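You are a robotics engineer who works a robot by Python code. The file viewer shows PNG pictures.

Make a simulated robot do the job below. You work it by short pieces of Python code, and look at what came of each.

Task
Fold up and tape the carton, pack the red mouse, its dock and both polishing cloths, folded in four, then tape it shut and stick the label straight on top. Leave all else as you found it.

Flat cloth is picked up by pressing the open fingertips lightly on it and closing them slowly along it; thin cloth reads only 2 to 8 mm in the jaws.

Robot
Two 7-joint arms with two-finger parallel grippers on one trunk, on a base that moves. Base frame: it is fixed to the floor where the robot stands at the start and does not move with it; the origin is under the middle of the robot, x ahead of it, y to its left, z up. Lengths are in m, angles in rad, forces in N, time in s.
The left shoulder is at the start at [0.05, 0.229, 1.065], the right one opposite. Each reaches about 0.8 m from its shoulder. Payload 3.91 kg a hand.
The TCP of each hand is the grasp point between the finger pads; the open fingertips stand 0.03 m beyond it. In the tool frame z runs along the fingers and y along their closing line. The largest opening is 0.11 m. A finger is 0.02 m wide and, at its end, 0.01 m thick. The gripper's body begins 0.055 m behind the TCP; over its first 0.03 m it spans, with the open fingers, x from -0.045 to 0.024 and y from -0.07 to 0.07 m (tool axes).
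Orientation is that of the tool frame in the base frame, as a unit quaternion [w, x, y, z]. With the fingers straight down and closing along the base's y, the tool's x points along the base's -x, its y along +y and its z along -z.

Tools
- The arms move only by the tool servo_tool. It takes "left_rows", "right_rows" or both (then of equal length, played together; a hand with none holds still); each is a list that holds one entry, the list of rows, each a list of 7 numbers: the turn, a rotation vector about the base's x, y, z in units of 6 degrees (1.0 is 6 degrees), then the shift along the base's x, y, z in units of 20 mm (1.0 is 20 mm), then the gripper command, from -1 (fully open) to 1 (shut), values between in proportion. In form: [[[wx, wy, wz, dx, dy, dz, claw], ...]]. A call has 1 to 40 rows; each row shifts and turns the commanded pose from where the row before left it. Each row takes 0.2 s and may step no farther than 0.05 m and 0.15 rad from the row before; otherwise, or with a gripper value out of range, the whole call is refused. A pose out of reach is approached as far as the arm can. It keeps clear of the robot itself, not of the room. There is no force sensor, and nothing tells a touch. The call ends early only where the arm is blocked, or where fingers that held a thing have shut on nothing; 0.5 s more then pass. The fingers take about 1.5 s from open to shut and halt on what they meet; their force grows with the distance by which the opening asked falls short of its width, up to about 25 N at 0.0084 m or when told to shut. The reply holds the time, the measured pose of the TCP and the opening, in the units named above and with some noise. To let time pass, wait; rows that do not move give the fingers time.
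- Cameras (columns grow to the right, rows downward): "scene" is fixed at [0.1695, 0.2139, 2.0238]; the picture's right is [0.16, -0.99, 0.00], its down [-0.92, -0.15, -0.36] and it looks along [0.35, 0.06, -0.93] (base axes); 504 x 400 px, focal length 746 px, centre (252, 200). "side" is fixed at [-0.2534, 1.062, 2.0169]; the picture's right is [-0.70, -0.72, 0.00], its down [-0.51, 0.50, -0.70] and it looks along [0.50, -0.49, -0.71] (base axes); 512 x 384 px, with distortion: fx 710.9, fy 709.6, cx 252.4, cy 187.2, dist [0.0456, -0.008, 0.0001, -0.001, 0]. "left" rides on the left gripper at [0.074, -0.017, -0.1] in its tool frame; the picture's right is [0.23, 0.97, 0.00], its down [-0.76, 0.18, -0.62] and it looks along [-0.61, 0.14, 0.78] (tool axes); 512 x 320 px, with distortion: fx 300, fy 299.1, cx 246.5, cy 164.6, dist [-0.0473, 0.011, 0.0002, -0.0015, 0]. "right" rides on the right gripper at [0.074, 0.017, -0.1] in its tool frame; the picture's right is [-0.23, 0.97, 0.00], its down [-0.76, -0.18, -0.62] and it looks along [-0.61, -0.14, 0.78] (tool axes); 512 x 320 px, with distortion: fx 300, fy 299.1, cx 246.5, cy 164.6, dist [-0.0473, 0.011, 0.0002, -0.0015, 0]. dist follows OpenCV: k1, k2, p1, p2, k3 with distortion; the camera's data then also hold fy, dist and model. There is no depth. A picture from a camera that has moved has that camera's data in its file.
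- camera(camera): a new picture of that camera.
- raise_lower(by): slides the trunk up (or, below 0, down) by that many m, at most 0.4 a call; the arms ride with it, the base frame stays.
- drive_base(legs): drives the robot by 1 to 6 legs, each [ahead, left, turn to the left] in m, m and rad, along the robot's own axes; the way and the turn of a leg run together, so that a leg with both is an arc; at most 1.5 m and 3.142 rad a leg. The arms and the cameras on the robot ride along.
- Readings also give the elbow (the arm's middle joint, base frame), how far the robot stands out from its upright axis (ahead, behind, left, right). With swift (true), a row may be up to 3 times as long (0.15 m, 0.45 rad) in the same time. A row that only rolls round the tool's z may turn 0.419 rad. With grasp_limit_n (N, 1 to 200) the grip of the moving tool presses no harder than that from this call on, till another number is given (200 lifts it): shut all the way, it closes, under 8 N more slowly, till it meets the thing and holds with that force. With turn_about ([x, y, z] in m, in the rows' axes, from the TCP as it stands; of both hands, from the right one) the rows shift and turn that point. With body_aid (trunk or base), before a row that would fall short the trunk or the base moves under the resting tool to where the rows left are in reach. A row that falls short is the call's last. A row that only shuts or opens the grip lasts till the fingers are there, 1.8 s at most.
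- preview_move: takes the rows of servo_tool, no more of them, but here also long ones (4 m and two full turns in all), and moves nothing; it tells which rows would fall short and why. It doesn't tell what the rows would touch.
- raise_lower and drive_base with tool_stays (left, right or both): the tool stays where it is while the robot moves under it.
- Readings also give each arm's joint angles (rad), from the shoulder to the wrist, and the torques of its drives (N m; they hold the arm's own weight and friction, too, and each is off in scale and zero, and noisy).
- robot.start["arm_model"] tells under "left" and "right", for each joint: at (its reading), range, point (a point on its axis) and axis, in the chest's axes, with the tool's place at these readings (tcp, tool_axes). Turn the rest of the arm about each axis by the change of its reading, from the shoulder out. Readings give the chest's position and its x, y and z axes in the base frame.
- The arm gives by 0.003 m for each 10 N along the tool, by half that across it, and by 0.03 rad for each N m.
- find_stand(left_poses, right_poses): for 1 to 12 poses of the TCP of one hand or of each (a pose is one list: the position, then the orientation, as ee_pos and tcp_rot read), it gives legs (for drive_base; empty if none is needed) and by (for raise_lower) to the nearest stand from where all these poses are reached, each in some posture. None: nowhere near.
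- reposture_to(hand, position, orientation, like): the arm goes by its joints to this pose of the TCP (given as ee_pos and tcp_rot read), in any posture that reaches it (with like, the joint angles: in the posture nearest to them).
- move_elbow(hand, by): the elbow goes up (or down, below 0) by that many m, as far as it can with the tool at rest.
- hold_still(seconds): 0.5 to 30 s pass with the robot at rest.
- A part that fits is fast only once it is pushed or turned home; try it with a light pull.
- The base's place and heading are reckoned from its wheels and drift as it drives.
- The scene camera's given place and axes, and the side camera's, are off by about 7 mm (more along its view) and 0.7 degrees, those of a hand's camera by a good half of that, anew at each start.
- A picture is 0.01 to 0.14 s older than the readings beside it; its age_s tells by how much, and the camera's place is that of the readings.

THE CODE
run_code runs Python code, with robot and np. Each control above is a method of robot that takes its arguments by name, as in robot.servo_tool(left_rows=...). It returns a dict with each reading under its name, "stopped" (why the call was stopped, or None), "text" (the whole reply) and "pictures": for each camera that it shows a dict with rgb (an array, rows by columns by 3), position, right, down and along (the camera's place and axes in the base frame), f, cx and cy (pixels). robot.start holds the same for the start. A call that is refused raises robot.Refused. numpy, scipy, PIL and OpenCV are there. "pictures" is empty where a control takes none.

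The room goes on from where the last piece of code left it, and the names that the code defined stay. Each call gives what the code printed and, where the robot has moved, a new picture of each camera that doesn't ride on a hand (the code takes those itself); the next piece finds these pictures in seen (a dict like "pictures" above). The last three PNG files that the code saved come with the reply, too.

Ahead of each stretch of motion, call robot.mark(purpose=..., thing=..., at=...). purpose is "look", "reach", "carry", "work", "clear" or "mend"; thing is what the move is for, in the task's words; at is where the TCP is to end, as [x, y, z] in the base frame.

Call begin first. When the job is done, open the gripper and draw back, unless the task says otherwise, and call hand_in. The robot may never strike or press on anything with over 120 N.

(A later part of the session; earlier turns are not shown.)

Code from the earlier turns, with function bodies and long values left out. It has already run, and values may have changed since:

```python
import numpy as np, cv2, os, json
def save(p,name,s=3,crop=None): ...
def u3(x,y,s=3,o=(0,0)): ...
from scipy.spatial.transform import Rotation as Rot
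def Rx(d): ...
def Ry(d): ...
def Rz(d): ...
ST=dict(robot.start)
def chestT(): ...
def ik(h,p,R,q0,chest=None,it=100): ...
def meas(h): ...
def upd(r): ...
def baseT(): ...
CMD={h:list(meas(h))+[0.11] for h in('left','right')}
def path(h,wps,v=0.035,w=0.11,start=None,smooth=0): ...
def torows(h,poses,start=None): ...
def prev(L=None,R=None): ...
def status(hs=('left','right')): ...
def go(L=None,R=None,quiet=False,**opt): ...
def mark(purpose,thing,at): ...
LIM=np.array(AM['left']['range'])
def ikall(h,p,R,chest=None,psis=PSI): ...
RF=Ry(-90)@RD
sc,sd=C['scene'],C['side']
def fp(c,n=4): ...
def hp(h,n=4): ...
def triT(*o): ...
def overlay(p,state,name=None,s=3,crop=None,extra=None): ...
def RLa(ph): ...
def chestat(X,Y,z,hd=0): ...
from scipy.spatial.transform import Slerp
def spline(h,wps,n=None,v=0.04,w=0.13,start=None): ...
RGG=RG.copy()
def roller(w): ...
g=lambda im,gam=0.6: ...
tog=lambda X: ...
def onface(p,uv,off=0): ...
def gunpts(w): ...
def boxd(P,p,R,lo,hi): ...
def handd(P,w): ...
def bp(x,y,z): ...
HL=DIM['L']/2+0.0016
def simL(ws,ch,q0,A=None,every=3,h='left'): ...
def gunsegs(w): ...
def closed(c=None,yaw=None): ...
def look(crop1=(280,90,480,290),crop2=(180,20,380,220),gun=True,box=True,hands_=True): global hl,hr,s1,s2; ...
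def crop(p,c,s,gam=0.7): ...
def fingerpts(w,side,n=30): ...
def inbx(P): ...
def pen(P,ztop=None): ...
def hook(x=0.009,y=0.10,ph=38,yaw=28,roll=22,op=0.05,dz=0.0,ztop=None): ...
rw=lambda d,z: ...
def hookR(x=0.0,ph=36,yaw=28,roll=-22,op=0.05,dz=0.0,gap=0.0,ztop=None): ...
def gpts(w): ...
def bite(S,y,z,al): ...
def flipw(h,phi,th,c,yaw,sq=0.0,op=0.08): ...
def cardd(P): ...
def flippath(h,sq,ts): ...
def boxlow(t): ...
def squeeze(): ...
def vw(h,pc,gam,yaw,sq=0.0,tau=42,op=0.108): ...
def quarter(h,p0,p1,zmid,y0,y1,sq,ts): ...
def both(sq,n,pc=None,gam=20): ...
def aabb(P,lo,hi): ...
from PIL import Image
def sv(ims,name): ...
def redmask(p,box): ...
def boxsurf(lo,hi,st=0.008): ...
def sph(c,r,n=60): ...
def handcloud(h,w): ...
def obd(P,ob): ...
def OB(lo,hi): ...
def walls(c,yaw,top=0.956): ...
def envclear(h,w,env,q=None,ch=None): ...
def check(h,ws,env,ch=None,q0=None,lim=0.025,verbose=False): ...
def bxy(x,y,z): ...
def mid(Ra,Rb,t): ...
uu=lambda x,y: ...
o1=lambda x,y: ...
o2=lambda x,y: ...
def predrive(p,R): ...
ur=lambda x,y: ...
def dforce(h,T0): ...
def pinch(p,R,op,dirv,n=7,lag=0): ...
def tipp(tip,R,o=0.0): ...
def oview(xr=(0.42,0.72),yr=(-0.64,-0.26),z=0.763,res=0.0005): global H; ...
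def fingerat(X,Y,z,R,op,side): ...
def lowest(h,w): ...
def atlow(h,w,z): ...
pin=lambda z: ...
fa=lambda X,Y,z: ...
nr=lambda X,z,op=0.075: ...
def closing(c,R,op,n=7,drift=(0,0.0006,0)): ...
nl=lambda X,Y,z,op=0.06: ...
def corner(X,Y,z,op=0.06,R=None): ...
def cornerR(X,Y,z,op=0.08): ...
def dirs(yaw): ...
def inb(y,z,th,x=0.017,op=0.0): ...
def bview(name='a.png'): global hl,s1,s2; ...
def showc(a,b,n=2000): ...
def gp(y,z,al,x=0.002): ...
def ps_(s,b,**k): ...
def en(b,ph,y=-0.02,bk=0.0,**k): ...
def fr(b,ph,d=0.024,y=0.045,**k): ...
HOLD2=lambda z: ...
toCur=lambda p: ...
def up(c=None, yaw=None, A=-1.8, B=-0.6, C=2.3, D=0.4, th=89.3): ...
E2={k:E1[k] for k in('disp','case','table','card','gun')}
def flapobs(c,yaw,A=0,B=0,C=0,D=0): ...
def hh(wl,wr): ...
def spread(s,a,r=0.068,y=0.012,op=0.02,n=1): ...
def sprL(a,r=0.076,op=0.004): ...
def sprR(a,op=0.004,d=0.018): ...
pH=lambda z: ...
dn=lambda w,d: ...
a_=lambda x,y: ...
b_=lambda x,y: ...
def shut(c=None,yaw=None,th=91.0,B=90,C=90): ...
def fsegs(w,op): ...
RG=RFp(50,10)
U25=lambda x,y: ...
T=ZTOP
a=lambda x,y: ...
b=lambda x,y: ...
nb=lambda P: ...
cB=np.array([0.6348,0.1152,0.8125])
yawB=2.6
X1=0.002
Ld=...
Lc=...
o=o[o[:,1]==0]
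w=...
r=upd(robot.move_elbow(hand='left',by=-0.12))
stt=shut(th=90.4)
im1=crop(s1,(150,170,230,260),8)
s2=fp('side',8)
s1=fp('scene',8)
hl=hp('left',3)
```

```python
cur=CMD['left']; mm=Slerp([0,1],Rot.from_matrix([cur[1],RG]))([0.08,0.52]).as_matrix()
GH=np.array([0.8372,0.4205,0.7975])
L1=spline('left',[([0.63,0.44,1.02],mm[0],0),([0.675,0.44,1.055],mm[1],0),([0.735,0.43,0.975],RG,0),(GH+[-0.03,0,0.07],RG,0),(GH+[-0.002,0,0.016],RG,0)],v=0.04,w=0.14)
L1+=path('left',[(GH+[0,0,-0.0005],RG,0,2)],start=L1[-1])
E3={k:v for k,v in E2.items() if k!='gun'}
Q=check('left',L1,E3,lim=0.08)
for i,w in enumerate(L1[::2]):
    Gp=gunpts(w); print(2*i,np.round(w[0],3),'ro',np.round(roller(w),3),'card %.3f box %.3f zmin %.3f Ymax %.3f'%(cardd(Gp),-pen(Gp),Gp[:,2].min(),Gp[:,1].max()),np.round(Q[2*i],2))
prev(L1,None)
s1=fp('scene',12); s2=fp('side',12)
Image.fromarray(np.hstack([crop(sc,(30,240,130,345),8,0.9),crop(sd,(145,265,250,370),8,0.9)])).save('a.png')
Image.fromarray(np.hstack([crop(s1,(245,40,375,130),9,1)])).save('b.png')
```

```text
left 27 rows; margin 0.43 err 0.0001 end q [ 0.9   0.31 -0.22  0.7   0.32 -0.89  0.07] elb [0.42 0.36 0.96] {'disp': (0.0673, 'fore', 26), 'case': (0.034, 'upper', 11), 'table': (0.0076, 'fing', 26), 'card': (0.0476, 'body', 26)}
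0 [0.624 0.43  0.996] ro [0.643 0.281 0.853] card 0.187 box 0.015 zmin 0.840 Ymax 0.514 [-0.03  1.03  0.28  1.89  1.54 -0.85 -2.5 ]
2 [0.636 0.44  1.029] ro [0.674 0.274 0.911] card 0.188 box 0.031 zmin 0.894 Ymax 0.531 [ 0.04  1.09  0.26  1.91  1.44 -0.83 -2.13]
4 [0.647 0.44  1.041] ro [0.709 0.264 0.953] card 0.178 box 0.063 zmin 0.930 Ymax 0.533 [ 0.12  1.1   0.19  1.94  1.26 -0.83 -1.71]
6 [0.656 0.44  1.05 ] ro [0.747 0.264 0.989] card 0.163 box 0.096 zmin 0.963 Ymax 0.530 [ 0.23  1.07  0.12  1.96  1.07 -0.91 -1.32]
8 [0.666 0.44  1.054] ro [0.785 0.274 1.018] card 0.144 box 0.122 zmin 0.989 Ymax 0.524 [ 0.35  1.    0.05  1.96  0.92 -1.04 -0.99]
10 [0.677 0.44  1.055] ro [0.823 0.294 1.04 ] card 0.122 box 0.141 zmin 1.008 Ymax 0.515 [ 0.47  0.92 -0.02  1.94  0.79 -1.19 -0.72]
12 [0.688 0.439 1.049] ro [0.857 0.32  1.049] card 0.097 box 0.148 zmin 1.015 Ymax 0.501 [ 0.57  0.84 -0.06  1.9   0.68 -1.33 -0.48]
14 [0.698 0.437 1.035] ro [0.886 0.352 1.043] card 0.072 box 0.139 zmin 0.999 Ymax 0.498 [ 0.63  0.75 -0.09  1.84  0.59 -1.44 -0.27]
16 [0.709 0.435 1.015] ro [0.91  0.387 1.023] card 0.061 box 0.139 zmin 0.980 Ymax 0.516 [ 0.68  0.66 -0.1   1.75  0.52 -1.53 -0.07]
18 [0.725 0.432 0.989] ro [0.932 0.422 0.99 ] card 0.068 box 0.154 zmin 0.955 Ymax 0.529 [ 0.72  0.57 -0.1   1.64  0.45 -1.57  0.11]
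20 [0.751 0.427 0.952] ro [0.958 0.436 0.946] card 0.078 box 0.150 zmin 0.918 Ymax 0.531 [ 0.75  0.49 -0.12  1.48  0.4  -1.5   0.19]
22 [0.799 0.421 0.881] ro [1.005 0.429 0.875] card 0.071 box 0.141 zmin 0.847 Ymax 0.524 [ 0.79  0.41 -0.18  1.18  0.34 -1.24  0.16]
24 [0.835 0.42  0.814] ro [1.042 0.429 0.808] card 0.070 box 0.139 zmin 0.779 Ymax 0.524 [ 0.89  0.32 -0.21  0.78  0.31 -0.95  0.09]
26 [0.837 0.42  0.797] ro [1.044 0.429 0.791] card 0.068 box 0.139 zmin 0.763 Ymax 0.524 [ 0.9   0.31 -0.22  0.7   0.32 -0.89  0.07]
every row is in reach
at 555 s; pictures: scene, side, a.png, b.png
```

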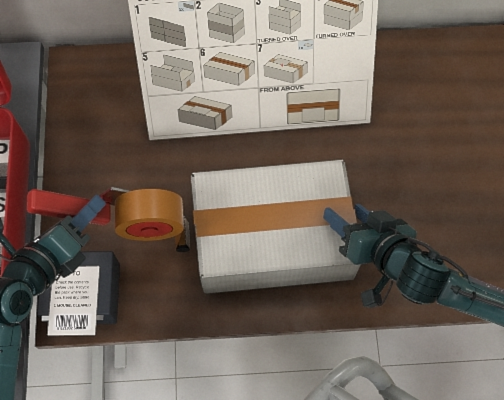

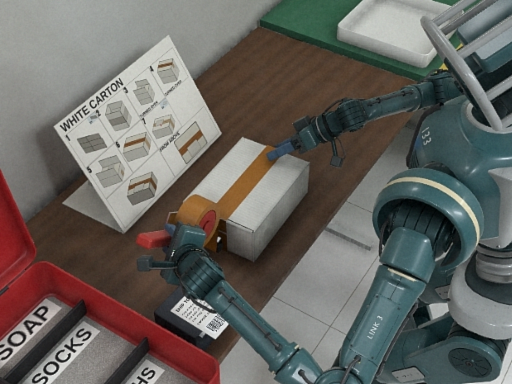

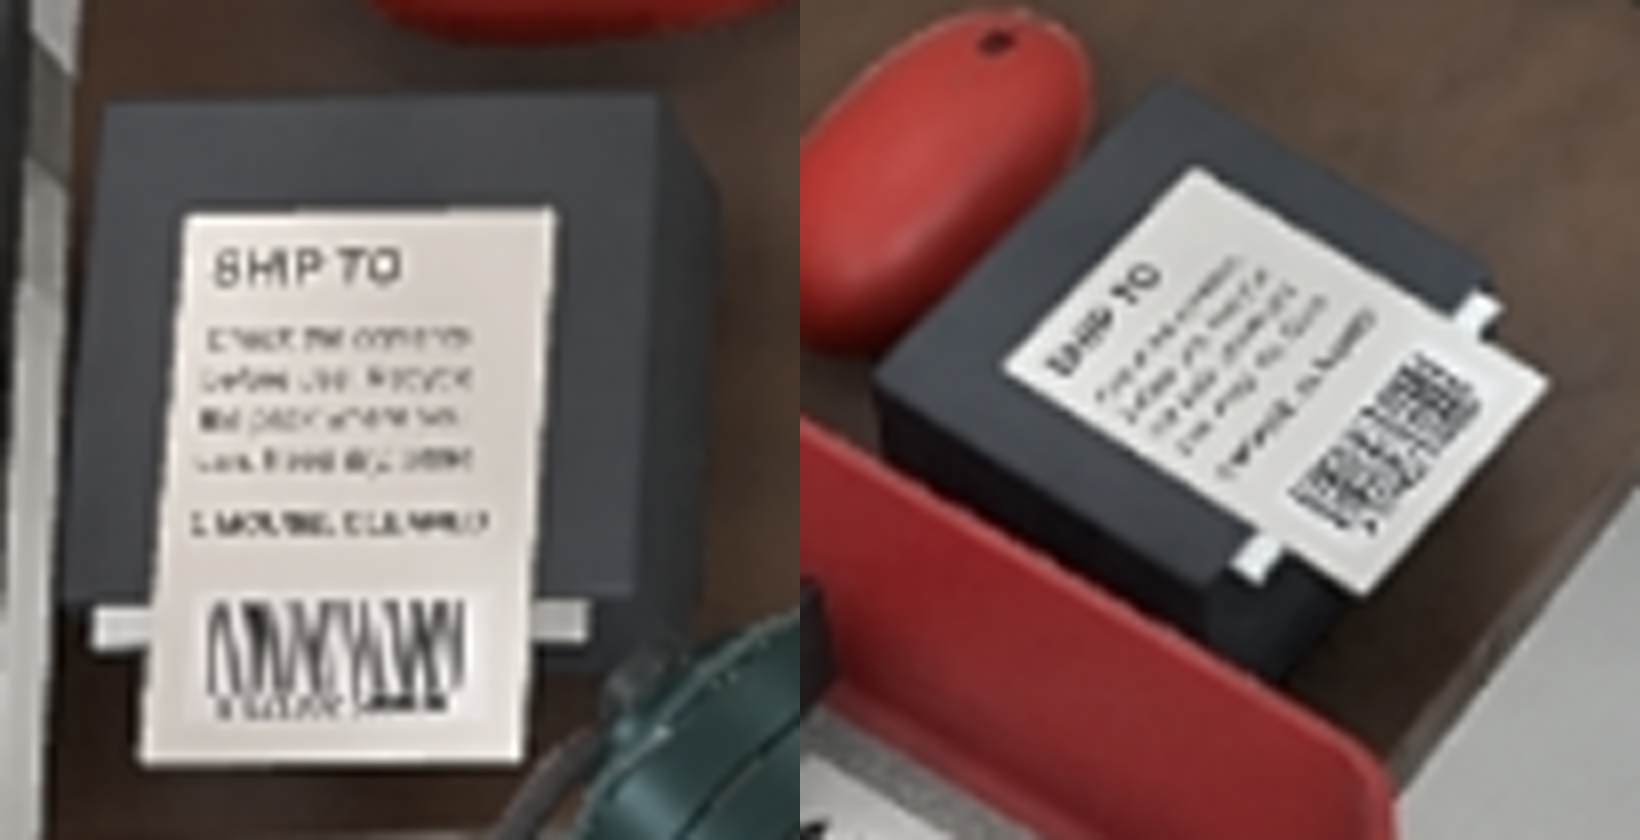

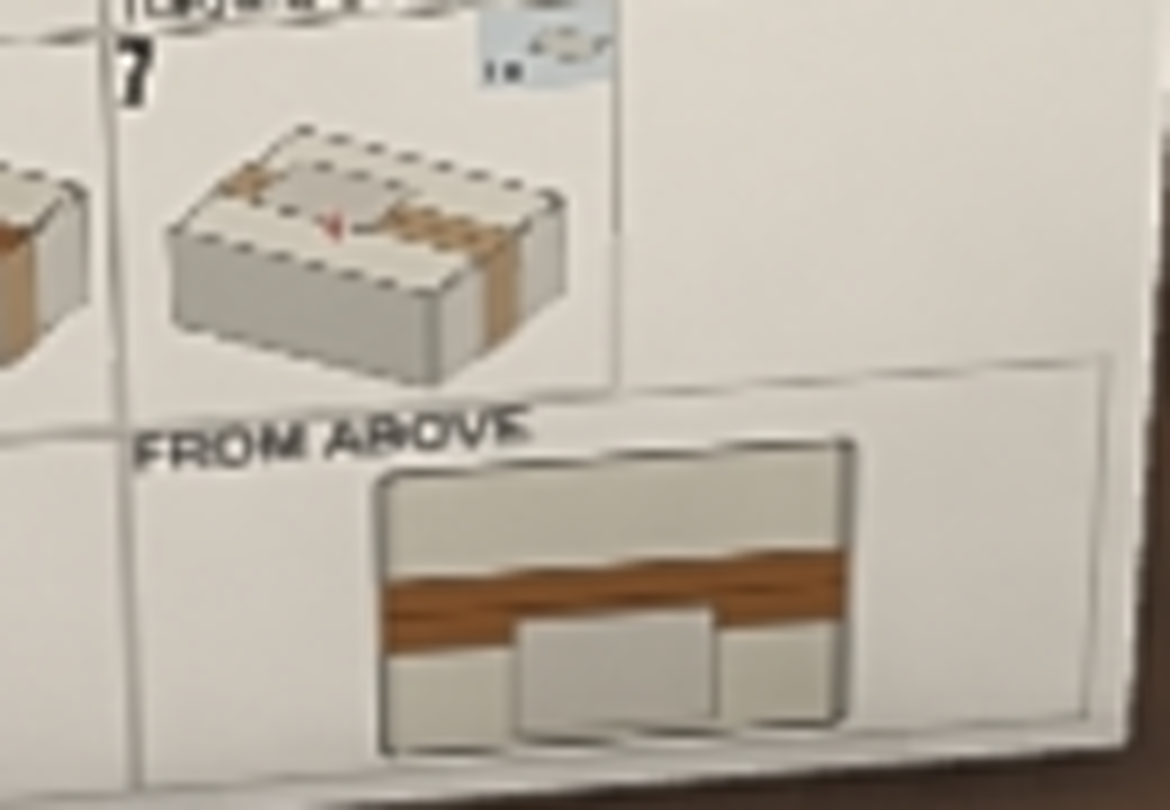

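```python
def RH(az,up=1,pitch=0):
    z=np.array([1.,0,0]); y=np.array([0,0,float(up)]); return Rz(az)@Ry(pitch)@np.stack([np.cross(y,z),y,z],1)
b0,h0=baseT()
for zc in(1.126,1.06):
  ch=chestat(b0[0],b0[1],zc,h0); print('===== chest',zc)
  for h in('left','right'):
    for up_ in(1,-1):
      for ph in(30,45,60,75,90):
        d=np.array([np.cos(np.radians(ph)),np.sin(np.radians(ph)),0]); tip=np.array([0.472,0.432,0.835])
        w1=(tip-0.03*d,RH(ph,up_)); d2=Rz(-90+yawB)@d; w2=(bp(-0.066,0.045,0.88)-0.03*d2,RH(ph-90+yawB,up_))
        s=''
        for w in(w1,w2):
            o=ikall(h,w[0],w[1],ch,np.radians([20,40,60,80,100])); s+=' | '+' '.join('b%d:'%br+str(np.round(o[o[:,1]==br][:,9],2)) for br in(0,1) if (o[:,1]==br).any()) if len(o) else ' | none'
        print(h,up_,ph,s)
```

```text
===== chest 1.126
left 1 30  | b0:[0.31 0.31 0.31 0.31 0.27] b1:[0.11 0.14 0.21 0.3  0.27] | b0:[0.13 0.01 0.08 0.   0.54] b1:[0.54 0.54 0.54 0.54 0.54]
left 1 45  | b0:[ 0.34  0.34  0.34  0.1  -0.14] b1:[-0.07 -0.01  0.09  0.1  -0.14] | b0:[0.23 0.17 0.2  0.39 0.39] b1:[0.39 0.39 0.39 0.39 0.39]
left 1 60  | b0:[ 0.43  0.28  0.   -0.23 -0.39] b1:[-0.11 -0.09  0.   -0.23 -0.39] | b0:[0.3 0.3 0.3 0.3 0.3] b1:[ 0.3   0.3  -0.01  0.22  0.3 ]
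left 1 75  | b0:[ 0.28 -0.01 -0.26 -0.45 -0.51] b1:[-0.05 -0.13 -0.26 -0.45 -0.51] | b0:[0.28 0.28 0.28 0.28 0.28] b1:[ 0.28  0.05 -0.12  0.05  0.23]
left 1 90  | b0:[ 0.03 -0.23 -0.46 -0.59 -0.56] b1:[-0.02 -0.23 -0.46 -0.59 -0.56] | b0:[0.33 0.33 0.33 0.33 0.12] b1:[ 0.17  0.04 -0.1  -0.01  0.12]
left -1 30  | b0:[0.11 0.14 0.21 0.3  0.27] b1:[0.31 0.31 0.31 0.31 0.27] | b0:[0.54 0.54 0.34 0.   0.54] b1:[0.13 0.01 0.08 0.54 0.54]
left -1 45  | b0:[-0.07 -0.01  0.09  0.1  -0.14] b1:[ 0.34  0.34  0.34  0.1  -0.14] | b0:[0.39 0.39 0.2  0.39 0.39] b1:[0.23 0.17 0.39 0.39 0.39]
left -1 60  | b0:[-0.11 -0.09  0.   -0.23 -0.39] b1:[ 0.43  0.28  0.   -0.23 -0.39] | b0:[ 0.3   0.3  -0.01  0.22  0.3 ] b1:[0.3 0.3 0.3 0.3 0.3]
left -1 75  | b0:[-0.05 -0.13 -0.26 -0.45 -0.51] b1:[ 0.28 -0.01 -0.26 -0.45 -0.51] | b0:[ 0.28  0.05 -0.12  0.05  0.23] b1:[0.28 0.28 0.28 0.28 0.28]
left -1 90  | b0:[-0.02 -0.23 -0.46 -0.59 -0.56] b1:[ 0.03 -0.23 -0.46 -0.59 -0.56] | b0:[ 0.17  0.04 -0.1  -0.01  0.12] b1:[0.33 0.33 0.33 0.33 0.12]
right 1 30  | b0:[-0.41 -0.4  -0.41 -0.44 -0.49] b1:[-0.41 -0.4  -0.41 -0.44 -0.49] | none
right 1 45  | b0:[-0.18 -0.15 -0.16 -0.19 -0.26] b1:[-0.18 -0.15 -0.16 -0.19 -0.26] | b0:[-0.39 -0.35 -0.34 -0.34 -0.37] b1:[-0.39 -0.35 -0.34 -0.34 -0.37]
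right 1 60  | b0:[-0.07 -0.03 -0.02 -0.05 -0.11] b1:[-0.07 -0.03 -0.02 -0.05 -0.11] | b0:[-0.13 -0.11 -0.07 -0.12 -0.17] b1:[-0.13 -0.08 -0.06 -0.12 -0.19]
right 1 75  | b0:[-0.05 -0.14  0.04  0.03 -0.03] b1:[-0.05  0.02  0.04  0.03 -0.03] | b0:[ 0.04 -0.01 -0.11  0.   -0.09] b1:[ 0.06  0.12  0.14  0.01 -0.09]
right 1 90  | b0:[-0.09 -0.03  0.01  0.   -0.03] b1:[-0.09 -0.03  0.01  0.   -0.03] | b0:[ 0.13  0.06 -0.07 -0.04  0.08] b1:[0.23 0.31 0.33 0.21 0.08]
right -1 30  | b0:[-0.41 -0.4  -0.41 -0.44 -0.49] b1:[-0.41 -0.4  -0.41 -0.44 -0.49] | none
right -1 45  | b0:[-0.18 -0.15 -0.16 -0.19 -0.26] b1:[-0.18 -0.15 -0.16 -0.19 -0.26] | b0:[-0.39 -0.35 -0.34 -0.34 -0.37] b1:[-0.39 -0.35 -0.34 -0.34 -0.37]
right -1 60  | b0:[-0.07 -0.03 -0.02 -0.05 -0.11] b1:[-0.07 -0.03 -0.02 -0.05 -0.11] | b0:[-0.13 -0.08 -0.06 -0.12 -0.17] b1:[-0.13 -0.11 -0.07 -0.12 -0.19]
right -1 75  | b0:[-0.05 -0.14  0.04  0.03 -0.03] b1:[-0.05  0.02  0.04  0.03 -0.03] | b0:[ 0.06  0.12  0.14  0.01 -0.09] b1:[ 0.04 -0.01 -0.11  0.   -0.09]
right -1 90  | b0:[-0.09 -0.03  0.01  0.   -0.03] b1:[-0.09 -0.03  0.01  0.   -0.03] | b0:[0.23 0.31 0.33 0.21 0.08] b1:[ 0.13  0.06 -0.07 -0.04  0.08]
===== chest 1.06
left 1 30  | b0:[0.09 0.09 0.09 0.09 0.09] b1:[ 0.02 -0.11  0.03  0.09  0.09] | b0:[ 0.38  0.34  0.04 -0.03  0.38] b1:[0.38 0.38 0.38 0.38 0.38]
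left 1 45  | b0:[ 0.12  0.12  0.12  0.06 -0.18] b1:[ 0.04 -0.07 -0.07  0.06 -0.18] | b0:[0.22 0.22 0.22 0.22 0.22] b1:[0.22 0.22 0.02 0.22 0.22]
left 1 60  | b0:[ 0.22  0.22 -0.05 -0.3  -0.46] b1:[ 0.11  0.02 -0.13 -0.3  -0.46] | b0:[0.12 0.12 0.12 0.12 0.12] b1:[ 0.12 -0.13  0.1   0.02  0.12]
left 1 75  | b0:[ 0.25 -0.05 -0.32 -0.54 -0.61] b1:[ 0.18 -0.05 -0.32 -0.54 -0.61] | b0:[0.09 0.09 0.09 0.09 0.09] b1:[ 0.09  0.09  0.06 -0.1   0.09]
left 1 90  | b0:[ 0.02 -0.26 -0.53 -0.7  -0.66] b1:[ 0.02 -0.26 -0.53 -0.7  -0.66] | b0:[0.15 0.15 0.15 0.15 0.06] b1:[ 0.15  0.15  0.09 -0.13  0.06]
left -1 30  | b0:[ 0.02 -0.11  0.03  0.09  0.09] b1:[0.09 0.09 0.09 0.09 0.09] | b0:[ 0.38  0.38  0.38 -0.03  0.38] b1:[0.38 0.34 0.04 0.38 0.38]
left -1 45  | b0:[ 0.04 -0.07 -0.07  0.06 -0.18] b1:[ 0.12  0.12  0.12  0.06 -0.18] | b0:[0.22 0.22 0.22 0.22 0.22] b1:[0.22 0.22 0.02 0.22 0.22]
left -1 60  | b0:[ 0.11  0.02 -0.13 -0.3  -0.46] b1:[ 0.22  0.22 -0.05 -0.3  -0.46] | b0:[0.12 0.12 0.1  0.02 0.12] b1:[ 0.12 -0.13  0.12  0.12  0.12]
left -1 75  | b0:[ 0.18 -0.05 -0.32 -0.54 -0.61] b1:[ 0.25 -0.05 -0.32 -0.54 -0.61] | b0:[ 0.09  0.09  0.06 -0.1   0.09] b1:[0.09 0.09 0.09 0.09 0.09]
left -1 90  | b0:[ 0.02 -0.26 -0.53 -0.7  -0.66] b1:[ 0.02 -0.26 -0.53 -0.7  -0.66] | b0:[ 0.15  0.15  0.09 -0.13  0.06] b1:[0.15 0.15 0.15 0.15 0.06]
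right 1 30  | b0:[-0.33 -0.31 -0.32 -0.36 -0.42] b1:[-0.33 -0.31 -0.32 -0.36 -0.42] | none
right 1 45  | b0:[-0.16 -0.13 -0.14 -0.16 -0.22] b1:[-0.16 -0.13 -0.12 -0.16 -0.22] | b0:[-0.35 -0.29 -0.26 -0.26 -0.29] b1:[-0.35 -0.29 -0.26 -0.26 -0.29]
right 1 60  | b0:[-0.07 -0.01 -0.08 -0.01 -0.07] b1:[-0.07 -0.01  0.01 -0.01 -0.07] | b0:[-0.15 -0.08 -0.07 -0.2  -0.26] b1:[-0.15 -0.08 -0.07 -0.2  -0.26]
right 1 75  | b0:[-0.04  0.04 -0.04  0.07  0.02] b1:[-0.04  0.04  0.08  0.07  0.02] | b0:[ 0.02  0.1   0.06 -0.13 -0.16] b1:[ 0.02  0.1   0.11 -0.06 -0.16]
right 1 90  | b0:[-0.07  0.02  0.07  0.08  0.04] b1:[-0.07  0.02 -0.01  0.08  0.04] | b0:[ 0.18  0.25  0.1  -0.1   0.02] b1:[0.18 0.27 0.31 0.14 0.02]
right -1 30  | b0:[-0.33 -0.31 -0.32 -0.36 -0.42] b1:[-0.33 -0.31 -0.32 -0.36 -0.42] | none
right -1 45  | b0:[-0.16 -0.13 -0.12 -0.16 -0.22] b1:[-0.16 -0.13 -0.14 -0.16 -0.22] | b0:[-0.35 -0.29 -0.26 -0.26 -0.29] b1:[-0.35 -0.29 -0.26 -0.26 -0.29]
right -1 60  | b0:[-0.07 -0.01  0.01 -0.01 -0.07] b1:[-0.07 -0.01 -0.08 -0.01 -0.07] | b0:[-0.15 -0.08 -0.07 -0.2  -0.26] b1:[-0.15 -0.08 -0.07 -0.2  -0.26]
right -1 75  | b0:[-0.04  0.04  0.08  0.07  0.02] b1:[-0.04  0.04 -0.04  0.07  0.02] | b0:[ 0.02  0.1   0.11 -0.06 -0.16] b1:[ 0.02  0.1   0.06 -0.13 -0.16]
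right -1 90  | b0:[-0.07  0.02 -0.01  0.08  0.04] b1:[-0.07  0.02  0.07  0.08  0.04] | b0:[0.18 0.27 0.31 0.14 0.02] b1:[ 0.18  0.25  0.1  -0.1   0.02]
at 555 s; pictures: none, as the robot has not moved
```

```python
L1=spline('left',[([0.63,0.435,1.02],mm[0],0),([0.68,0.425,1.06],mm[1],0),([0.735,0.425,0.98],RG,0),(GH+[-0.03,0,0.07],RG,0),(GH+[-0.002,0,0.016],RG,0)],v=0.04,w=0.14)
L1+=path('left',[(GH+[0,0,0.0],RG,0,2)],start=L1[-1])
Q=check('left',L1,E3,lim=0.08); print('card %.3f box %.3f'%(min(cardd(gunpts(w)) for w in L1),min(-pen(gunpts(w)) for w in L1)))
mark('carry','tape gun',GH); go(L1,None); status(['right'])
s1=fp('scene',6); s2=fp('side',8)
Image.fromarray(np.hstack([crop(sc,(30,15,170,190),4,1),crop(s1,(30,15,170,190),4,1)])).save('a.png'); save(g(s2['rgb'],0.8),'b.png',6,(165,120,345,290))
```

```text
left 26 rows; margin 0.41 err 0.0002 end q [ 0.9   0.31 -0.2   0.7   0.3  -0.89  0.07] elb [0.42 0.36 0.96] {'disp': (0.0666, 'upper', 21), 'case': (0.0346, 'upper', 10), 'table': (0.0081, 'fing', 25), 'card': (0.0478, 'body', 25)}
card 0.055 box 0.013
t 561.2 chest z 1.1261
left p [0.8373 0.4211 0.796 ] err mm [ 0.1  0.6 -1.5] deg 0.1 w 0.022 q [0.897, 0.297, -0.178, 0.695, 0.29, -0.887, 0.054] elb [0.42 0.35 0.96]
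right p [ 0.6202 -0.0156  0.881 ] err mm [-0.4  0.4  1.7] deg 0.7 w 0.0495 q [0.738, 0.646, -1.096, 2.066, 0.316, -1.049, 1.29] elb [ 0.37 -0.36  0.94]
at 561 s; pictures: scene, side, a.png, b.png
```

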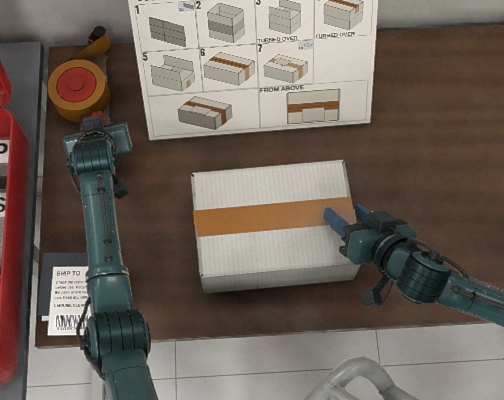

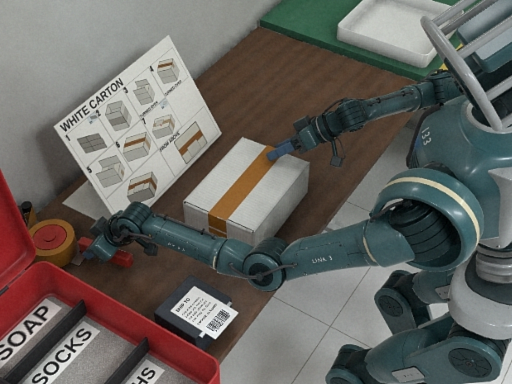

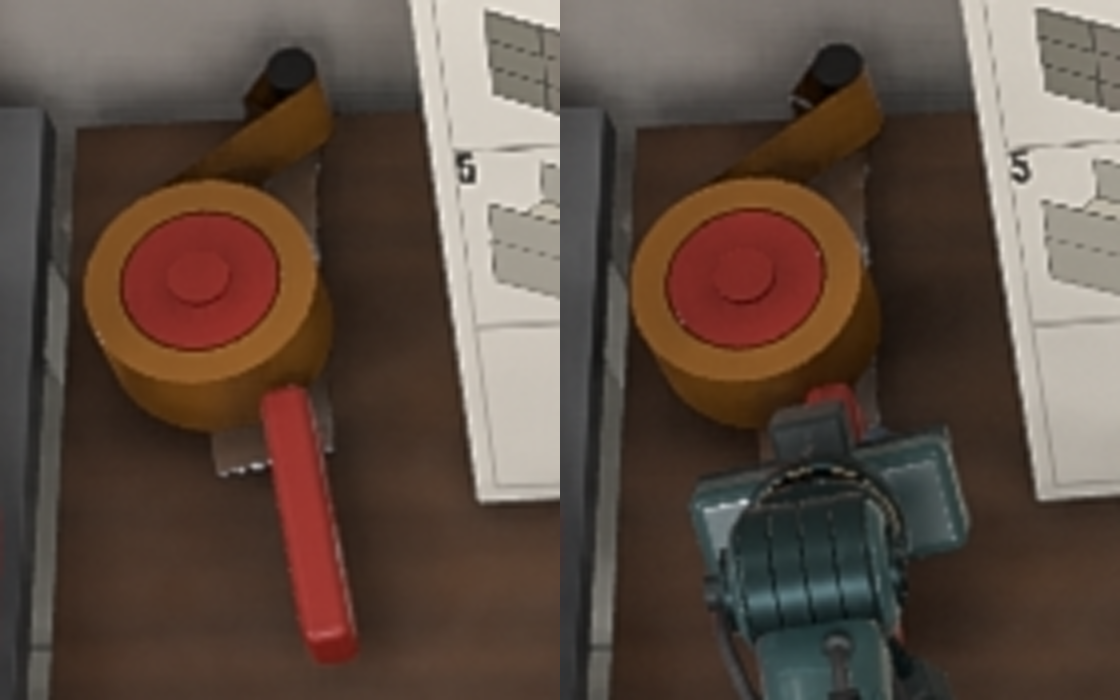

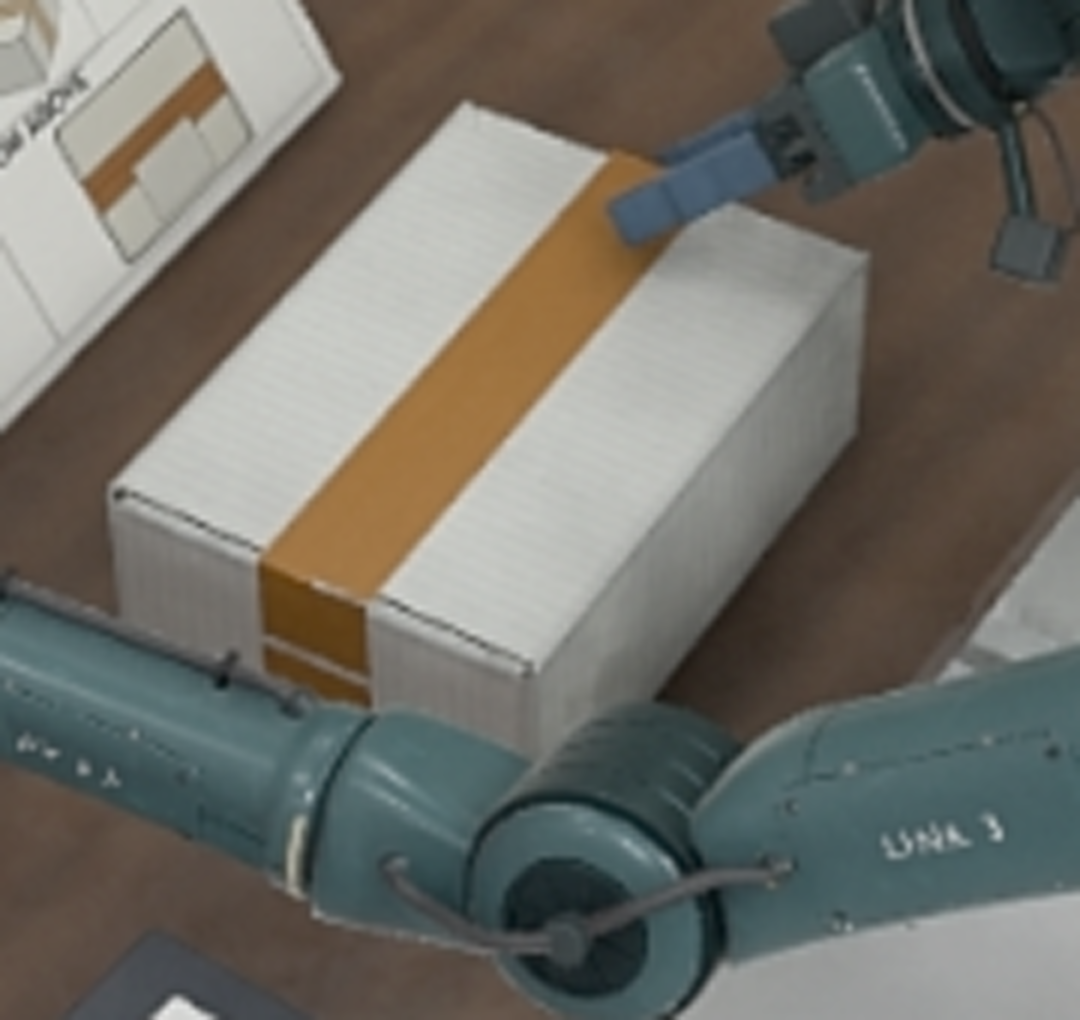

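```python
a=lambda x,y:u3(x,y,8,(30,240)); b=lambda x,y:u3(x-800,y,8,(145,265))
LAB={}
for k,ua,ub in(('TL',(185,212),(1003,368)),('TR',(556,208),(1196,167)),('BR',(522,762),(1550,383)),('BL',(140,767),(1367,597)),('barR near',(587,643),(1503,308)),('barR far',(590,600),(1480,292)),('barL near',(92,648),(1255,585)),('body near R',(633,596),(1495,275)),('body far R',(657,93),(1166,83))):
    p,e=triT((sc,a(*ua)),(sd,b(*ub))); LAB[k]=p; print(k,np.round(p,4),np.round(e[0],4))
PH=55
dL=np.array([np.cos(np.radians(PH)),np.sin(np.radians(PH)),0]); RLB=RH(PH,1)
TIP=np.array([0.471,0.434,0.835]); GL=TIP-0.03*dL; PL=GL-0.035*dL
mm=Slerp([0,1],Rot.from_matrix([RG,RLB]))([0.25,0.62,0.93]).as_matrix()
c=CMD['left']
L1=[(c[0],RG,0.05)]
L1+=spline('left',[(GH+[-0.012,-0.002,0.035],RG,0.052),(GH+[-0.06,-0.012,0.10],RG,0.05),([0.66,0.385,0.945],mm[0],0.045),([0.53,0.365,0.945],mm[1],0.04),([0.44,0.36,0.885],mm[2],0.036),(PL,RLB,0.034)],start=L1[0],v=0.04)
E5=dict(E2); E5['box']=(cB+[0,0,0.001],Rz(yawB),np.array([0.0925,HL,0.0535]))
Q=check('left',L1[3:],E5,lim=0.05,verbose=True); prev(L1,None)
```

```text
TL [0.575  0.4877 0.8369] 0.0004
TR [0.5723 0.4107 0.8363] 0.0004
BR [0.4578 0.4151 0.8346] 0.0005
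BL [0.4599 0.4915 0.8356] 0.0
barR near [0.4812 0.4026 0.8342] 0.0001
barR far [0.4894 0.4019 0.8345] 0.0005
barL near [0.4851 0.5029 0.8342] 0.0001
body near R [0.4905 0.3938 0.8316] 0.0005
body far R [0.5975 0.3908 0.8325] 0.0005
0 [0.777 0.409 0.897] [ 0.73  0.4  -0.13  1.34  0.31 -1.35  0.18] m 0.66 e 0.0000 [0.38 0.38 0.93]
1 [0.745 0.402 0.918] [ 0.67  0.44 -0.17  1.54  0.24 -1.48  0.2 ] m 0.53 e 0.0000 [0.36 0.39 0.92]
2 [0.706 0.394 0.935] [ 0.61  0.48 -0.21  1.74  0.18 -1.61  0.22] m 0.39 e 0.0000 [0.35 0.41 0.91]
3 [0.669 0.387 0.945] [ 0.55  0.53 -0.25  1.91  0.11 -1.72  0.23] m 0.28 e 0.0000 [0.33 0.42 0.9 ]
4 [0.637 0.381 0.945] [ 0.49  0.57 -0.31  2.04  0.03 -1.8   0.22] m 0.21 e 0.0000 [0.31 0.43 0.9 ]
5 [0.607 0.376 0.945] [ 0.44  0.62 -0.39  2.15 -0.06 -1.87  0.22] m 0.13 e 0.0000 [0.3  0.44 0.9 ]
6 [0.579 0.371 0.945] [ 0.41  0.66 -0.47  2.24 -0.17 -1.95  0.2 ] m 0.06 e 0.0000 [0.29 0.45 0.9 ]
7 [0.551 0.367 0.945] [ 0.3   0.6  -0.46  2.32 -0.39 -1.97  0.04] m 0.03 e 0.0001 [0.27 0.43 0.88]
8 [0.525 0.365 0.945] [ 0.2   0.56 -0.48  2.38 -0.59 -1.97 -0.08] m 0.03 e 0.0000 [0.24 0.42 0.87]
9 [0.496 0.363 0.937] [ 0.11  0.6  -0.56  2.42 -0.76 -1.98 -0.11] m 0.03 e 0.0000 [0.22 0.43 0.87]
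10 [0.468 0.361 0.921] [ 0.01  0.65 -0.66  2.43 -0.92 -1.98 -0.09] m 0.03 e 0.0000 [0.19 0.44 0.87]
11 [0.447 0.36  0.899] [-0.07  0.7  -0.76  2.38 -1.07 -1.98 -0.05] m 0.03 e 0.0000 [0.17 0.45 0.88]
12 [0.437 0.362 0.874] [-0.11  0.72 -0.82  2.28 -1.16 -1.96  0.  ] m 0.05 e 0.0000 [0.16 0.46 0.88]
13 [0.434 0.381 0.835] [-0.16  0.75 -0.83  2.14 -1.18 -1.92  0.13] m 0.09 e 0.0001 [0.15 0.46 0.89]
left 14 rows; margin 0.03 err 0.0001 end q [-0.16  0.75 -0.83  2.14 -1.18 -1.92  0.13] elb [0.15 0.46 0.89] {'disp': (-0.0011, 'fing', 13), 'case': (0.0394, 'upper', 6), 'table': (0.0349, 'body', 13), 'gun': (0.028, 'fing', 0)}
every row is in reach
at 561 s; pictures: scene, side
```

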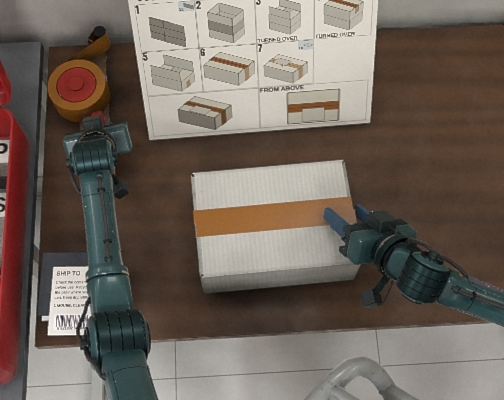

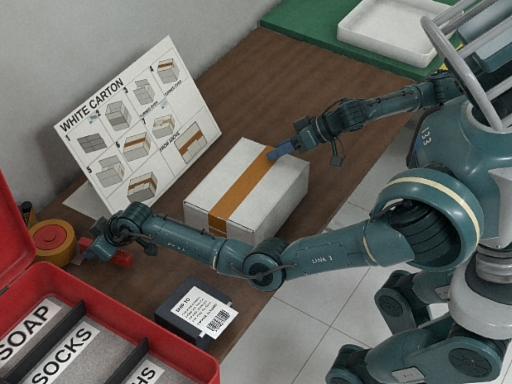

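```python
PH=50
dL=np.array([np.cos(np.radians(PH)),np.sin(np.radians(PH)),0]); RLB=RH(PH,1)
TIP=np.array([0.469,0.434,0.8352]); GL=TIP-0.03*dL; PL=GL-0.035*dL
RQ=lambda az,pi,ro:Rz(az)@Ry(pi)@Rx(ro)@RF
print(np.allclose(RQ(10,50,0),RG),np.allclose(RQ(PH,0,90),RLB))
def mk(w3,w4,w5):
    L=[(c[0],RG,0.05)]
    return L+spline('left',[(GH+[-0.012,-0.002,0.035],RG,0.052),(GH+[-0.06,-0.012,0.095],RG,0.05),w3,w4,w5,(PL,RLB,0.034)],start=L[0],v=0.04)
L1=mk(([0.66,0.38,0.925],RQ(10,52,15),0.045),([0.53,0.36,0.915],RQ(14,48,45),0.04),([0.44,0.355,0.87],RQ(28,25,75),0.036))
Q=check('left',L1[3:],E5,lim=0.05,verbose=True); prev(L1,None)
```

```text
True True
0 [0.774 0.408 0.894] [ 0.71  0.4  -0.13  1.35  0.31 -1.35  0.17] m 0.66 e 0.0000 [0.38 0.38 0.92]
1 [0.74  0.399 0.909] [ 0.64  0.45 -0.13  1.54  0.34 -1.46  0.15] m 0.55 e 0.0000 [0.36 0.4  0.91]
2 [0.701 0.389 0.92 ] [ 0.56  0.49 -0.12  1.73  0.37 -1.57  0.13] m 0.44 e 0.0000 [0.34 0.41 0.9 ]
3 [0.663 0.381 0.925] [ 0.47  0.54 -0.1   1.9   0.41 -1.65  0.11] m 0.36 e 0.0000 [0.31 0.42 0.9 ]
4 [0.626 0.374 0.924] [ 0.36  0.59 -0.09  2.06  0.42 -1.67  0.07] m 0.33 e 0.0000 [0.28 0.44 0.89]
5 [0.588 0.367 0.922] [ 0.24  0.66 -0.07  2.22  0.43 -1.68  0.03] m 0.30 e 0.0000 [0.25 0.45 0.89]
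6 [0.553 0.362 0.918] [ 0.11  0.72 -0.04  2.35  0.42 -1.66 -0.01] m 0.16 e 0.0000 [0.22 0.47 0.9 ]
7 [0.525 0.36  0.914] [-0.02  0.78 -0.02  2.45  0.38 -1.63 -0.05] m 0.06 e 0.0000 [0.19 0.48 0.9 ]
8 [0.499 0.358 0.906] [-0.12  0.72 -0.05  2.48  0.18 -1.57 -0.13] m 0.03 e 0.0181 [0.16 0.47 0.89]
9 [0.475 0.357 0.896] [-0.2   0.92 -0.25  2.48 -0.04 -1.47  0.09] m 0.03 e 0.0354 [0.15 0.51 0.93]
10 [0.455 0.356 0.884] [ 0.03  1.19 -0.79  2.48 -0.29 -1.53  0.46] m 0.03 e 0.0387 [0.19 0.54 1.  ]
11 [0.442 0.355 0.873] [ 0.15  1.21 -1.1   2.48 -0.52 -1.64  0.52] m 0.03 e 0.0296 [0.2  0.55 1.  ]
12 [0.437 0.356 0.864] [ 0.17  1.16 -1.2   2.48 -0.64 -1.77  0.47] m 0.03 e 0.0131 [0.2  0.54 0.99]
13 [0.433 0.36  0.856] [ 0.16  1.11 -1.23  2.46 -0.74 -1.89  0.41] m 0.06 e 0.0000 [0.2  0.53 0.97]
14 [0.43  0.366 0.849] [ 0.15  1.04 -1.25  2.37 -0.84 -1.97  0.37] m 0.03 e 0.0000 [0.2  0.52 0.96]
15 [0.428 0.375 0.842] [ 0.02  0.97 -1.11  2.28 -0.98 -1.97  0.29] m 0.03 e 0.0000 [0.18 0.51 0.94]
16 [0.427 0.384 0.835] [-0.06  0.9  -1.02  2.17 -1.1  -1.98  0.24] m 0.03 e 0.0000 [0.17 0.49 0.92]
left 17 rows; margin 0.03 err 0.0387 end q [-0.06  0.9  -1.02  2.17 -1.1  -1.98  0.24] elb [0.17 0.49 0.92] {'disp': (0.0029, 'fing', 15), 'case': (0.0455, 'upper', 5), 'table': (0.0465, 'body', 16), 'gun': (0.0247, 'fing', 0)}
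left hand would fall short: row 12, 13, 14, 15 (row 12: joint 4 at its end (1 is at the shoulder); short by 0.01 m and 0.035 rad; another posture of the arm reaches the last pose; with body_aid the robot looks for a place from which the rows are in reach)
at 561 s; pictures: scene, side
```

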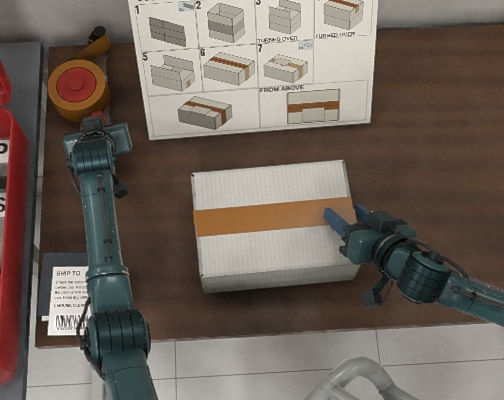

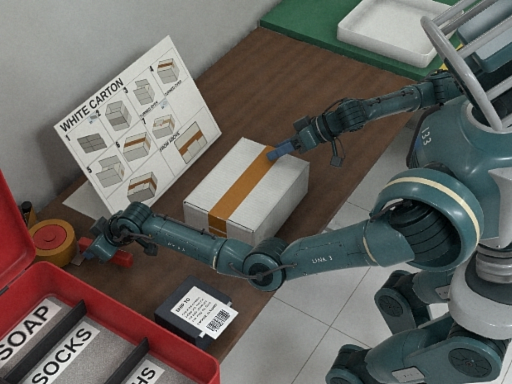

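```python
E6={k:v for k,v in E5.items() if k!='gun'}
def score(L):
    q=np.array(ST['left_joint angles']); mm_=9; cl=9; ee=0
    for i,w in enumerate(L):
        q,e,el=ik('left',w[0],w[1],q); mm_=min(mm_,np.minimum(q-LIM[:,0],LIM[:,1]-q).min()); ee=max(ee,e)
        if 4<i<len(L)-2: cl=min(cl,min(v[0] for v in envclear('left',w,E6,q,None).values()))
    return mm_,cl,ee,len(L),q
import time; t_=time.time()
for w3,w4,w5 in((([0.66,0.37,0.925],RQ(10,25,35),0.045),([0.53,0.345,0.91],RQ(20,5,75),0.04),([0.44,0.345,0.865],RQ(36,0,90),0.036)),
                (([0.67,0.37,0.92],RQ(5,20,40),0.045),([0.54,0.335,0.88],RQ(10,0,85),0.04),([0.44,0.335,0.845],RQ(30,-3,90),0.036)),
                (([0.67,0.36,0.91],RQ(5,20,45),0.045),([0.55,0.33,0.865],RQ(5,0,90),0.04),([0.445,0.33,0.84],RQ(25,0,90),0.036)),
                (([0.67,0.38,0.93],RQ(10,20,45),0.045),([0.55,0.36,0.925],RQ(20,-10,85),0.04),([0.44,0.35,0.88],RQ(38,-10,90),0.036)),
                (([0.67,0.37,0.92],RQ(15,22,50),0.045),([0.55,0.35,0.905],RQ(25,0,90),0.04),([0.445,0.35,0.86],RQ(42,-5,90),0.036))):
    L=mk(w3,w4,w5); s=score(L); print(np.round(s[:4],3),np.round(s[4],2))
print(time.time()-t_)
o=ikall('left',PL,RLB,chestT(),np.radians([0,10,20,30,40,50])); print(np.round(o[o[:,1]==0],2))
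```

```text
[ 0.123  0.018  0.    21.   ] [-0.53  0.45 -0.39  2.17 -1.42 -1.42  0.06]
[ 0.26   0.009  0.    23.   ] [-0.64  0.02 -0.11  2.17 -1.64 -0.96  0.04]
[ 0.272 -0.001  0.    25.   ] [-0.64 -0.   -0.09  2.17 -1.66 -0.93  0.05]
[ 0.236  0.021  0.    23.   ] [-0.59  0.3  -0.28  2.17 -1.5  -1.25  0.04]
[ 0.246  0.015  0.    22.   ] [-0.42  0.63 -0.56  2.17 -1.32 -1.62  0.1 ]
0.19090676307678223
[[ 0.    0.   -0.64  0.04 -0.12  2.18 -1.63 -0.98  0.04  0.34  0.01  0.27  0.87]
 [10.    0.   -0.61  0.19 -0.21  2.18 -1.55 -1.14  0.04  0.34  0.02  0.32  0.87]
 [20.    0.   -0.57  0.34 -0.3   2.18 -1.48 -1.29  0.05  0.34  0.03  0.36  0.87]
 [30.    0.   -0.52  0.48 -0.41  2.18 -1.4  -1.45  0.07  0.34  0.05  0.4   0.88]
 [40.    0.   -0.43  0.62 -0.54  2.18 -1.33 -1.6   0.1   0.34  0.08  0.43  0.88]
 [50.    0.   -0.32  0.74 -0.7   2.18 -1.25 -1.75  0.14  0.25  0.11  0.46  0.9 ]]
at 561 s; pictures: none, as the robot has not moved
```

```python
PL=GL-0.04*dL
L1=mk(([0.67,0.38,0.935],RQ(10,20,45),0.045),([0.55,0.355,0.93],RQ(20,-8,85),0.04),([0.437,0.345,0.88],RQ(38,-8,90),0.036))
print(np.round(score(L1)[:4],3)); Q=check('left',L1[3:],E6,lim=0.05)
r=robot.preview_move(left_rows=[torows('left',L1)]); print(r['text'][:400])
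if 'every row' in r['text']:
    mark('clear','tape gun',L1[3][0]); go(L1[:1],None,quiet=True)
    mark('reach','label',GL); go(L1[1:],None); status(['right'])
    s1=fp('scene',6); s2=fp('side',6); hl=hp('left',4)
    ex=fsegs(meas('left'),ST['left_opening'] if 'left_opening' in ST else 0.034)
    Image.fromarray(np.hstack([overlay(s1,None,None,6,(30,240,180,390),extra=ex),overlay(s2,None,None,6,(145,234,295,384),extra=ex)])).save('a.png')
    exl=[(LAB[p],LAB[q_]) for p,q_ in(('TL','TR'),('TR','BR'),('BR','BL'),('BL','TL'),('barR near','barL near'),('barR near','barR far'))]
    overlay(hl,None,'b.png',2.5,extra=exl);
```

```text
[ 0.201  0.026  0.    23.   ]
left 20 rows; margin 0.20 err 0.0000 end q [-0.58  0.35 -0.32  2.18 -1.48 -1.32  0.05] elb [0.03 0.36 0.87] {'disp': (0.0071, 'fing', 19), 'case': (0.0426, 'upper', 6), 'table': (0.0487, 'fing', 19), 'box': (0.0478, 'body', 11)}
every row is in reach
t 566.8 chest z 1.1256
left p [0.4248 0.3808 0.8333] err mm [ 0.8  0.5 -1.9] deg 0.3 w 0.0337 q [-0.574, 0.342, -0.319, 2.171, -1.491, -1.307, 0.056] elb [0.03 0.36 0.87]
right p [ 0.62   -0.0156  0.881 ] err mm [-0.6  0.3  1.7] deg 0.8 w 0.0493 q [0.738, 0.646, -1.096, 2.068, 0.318, -1.049, 1.29] elb [ 0.37 -0.36  0.94]
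at 567 s; pictures: scene, side, a.png, b.png
```

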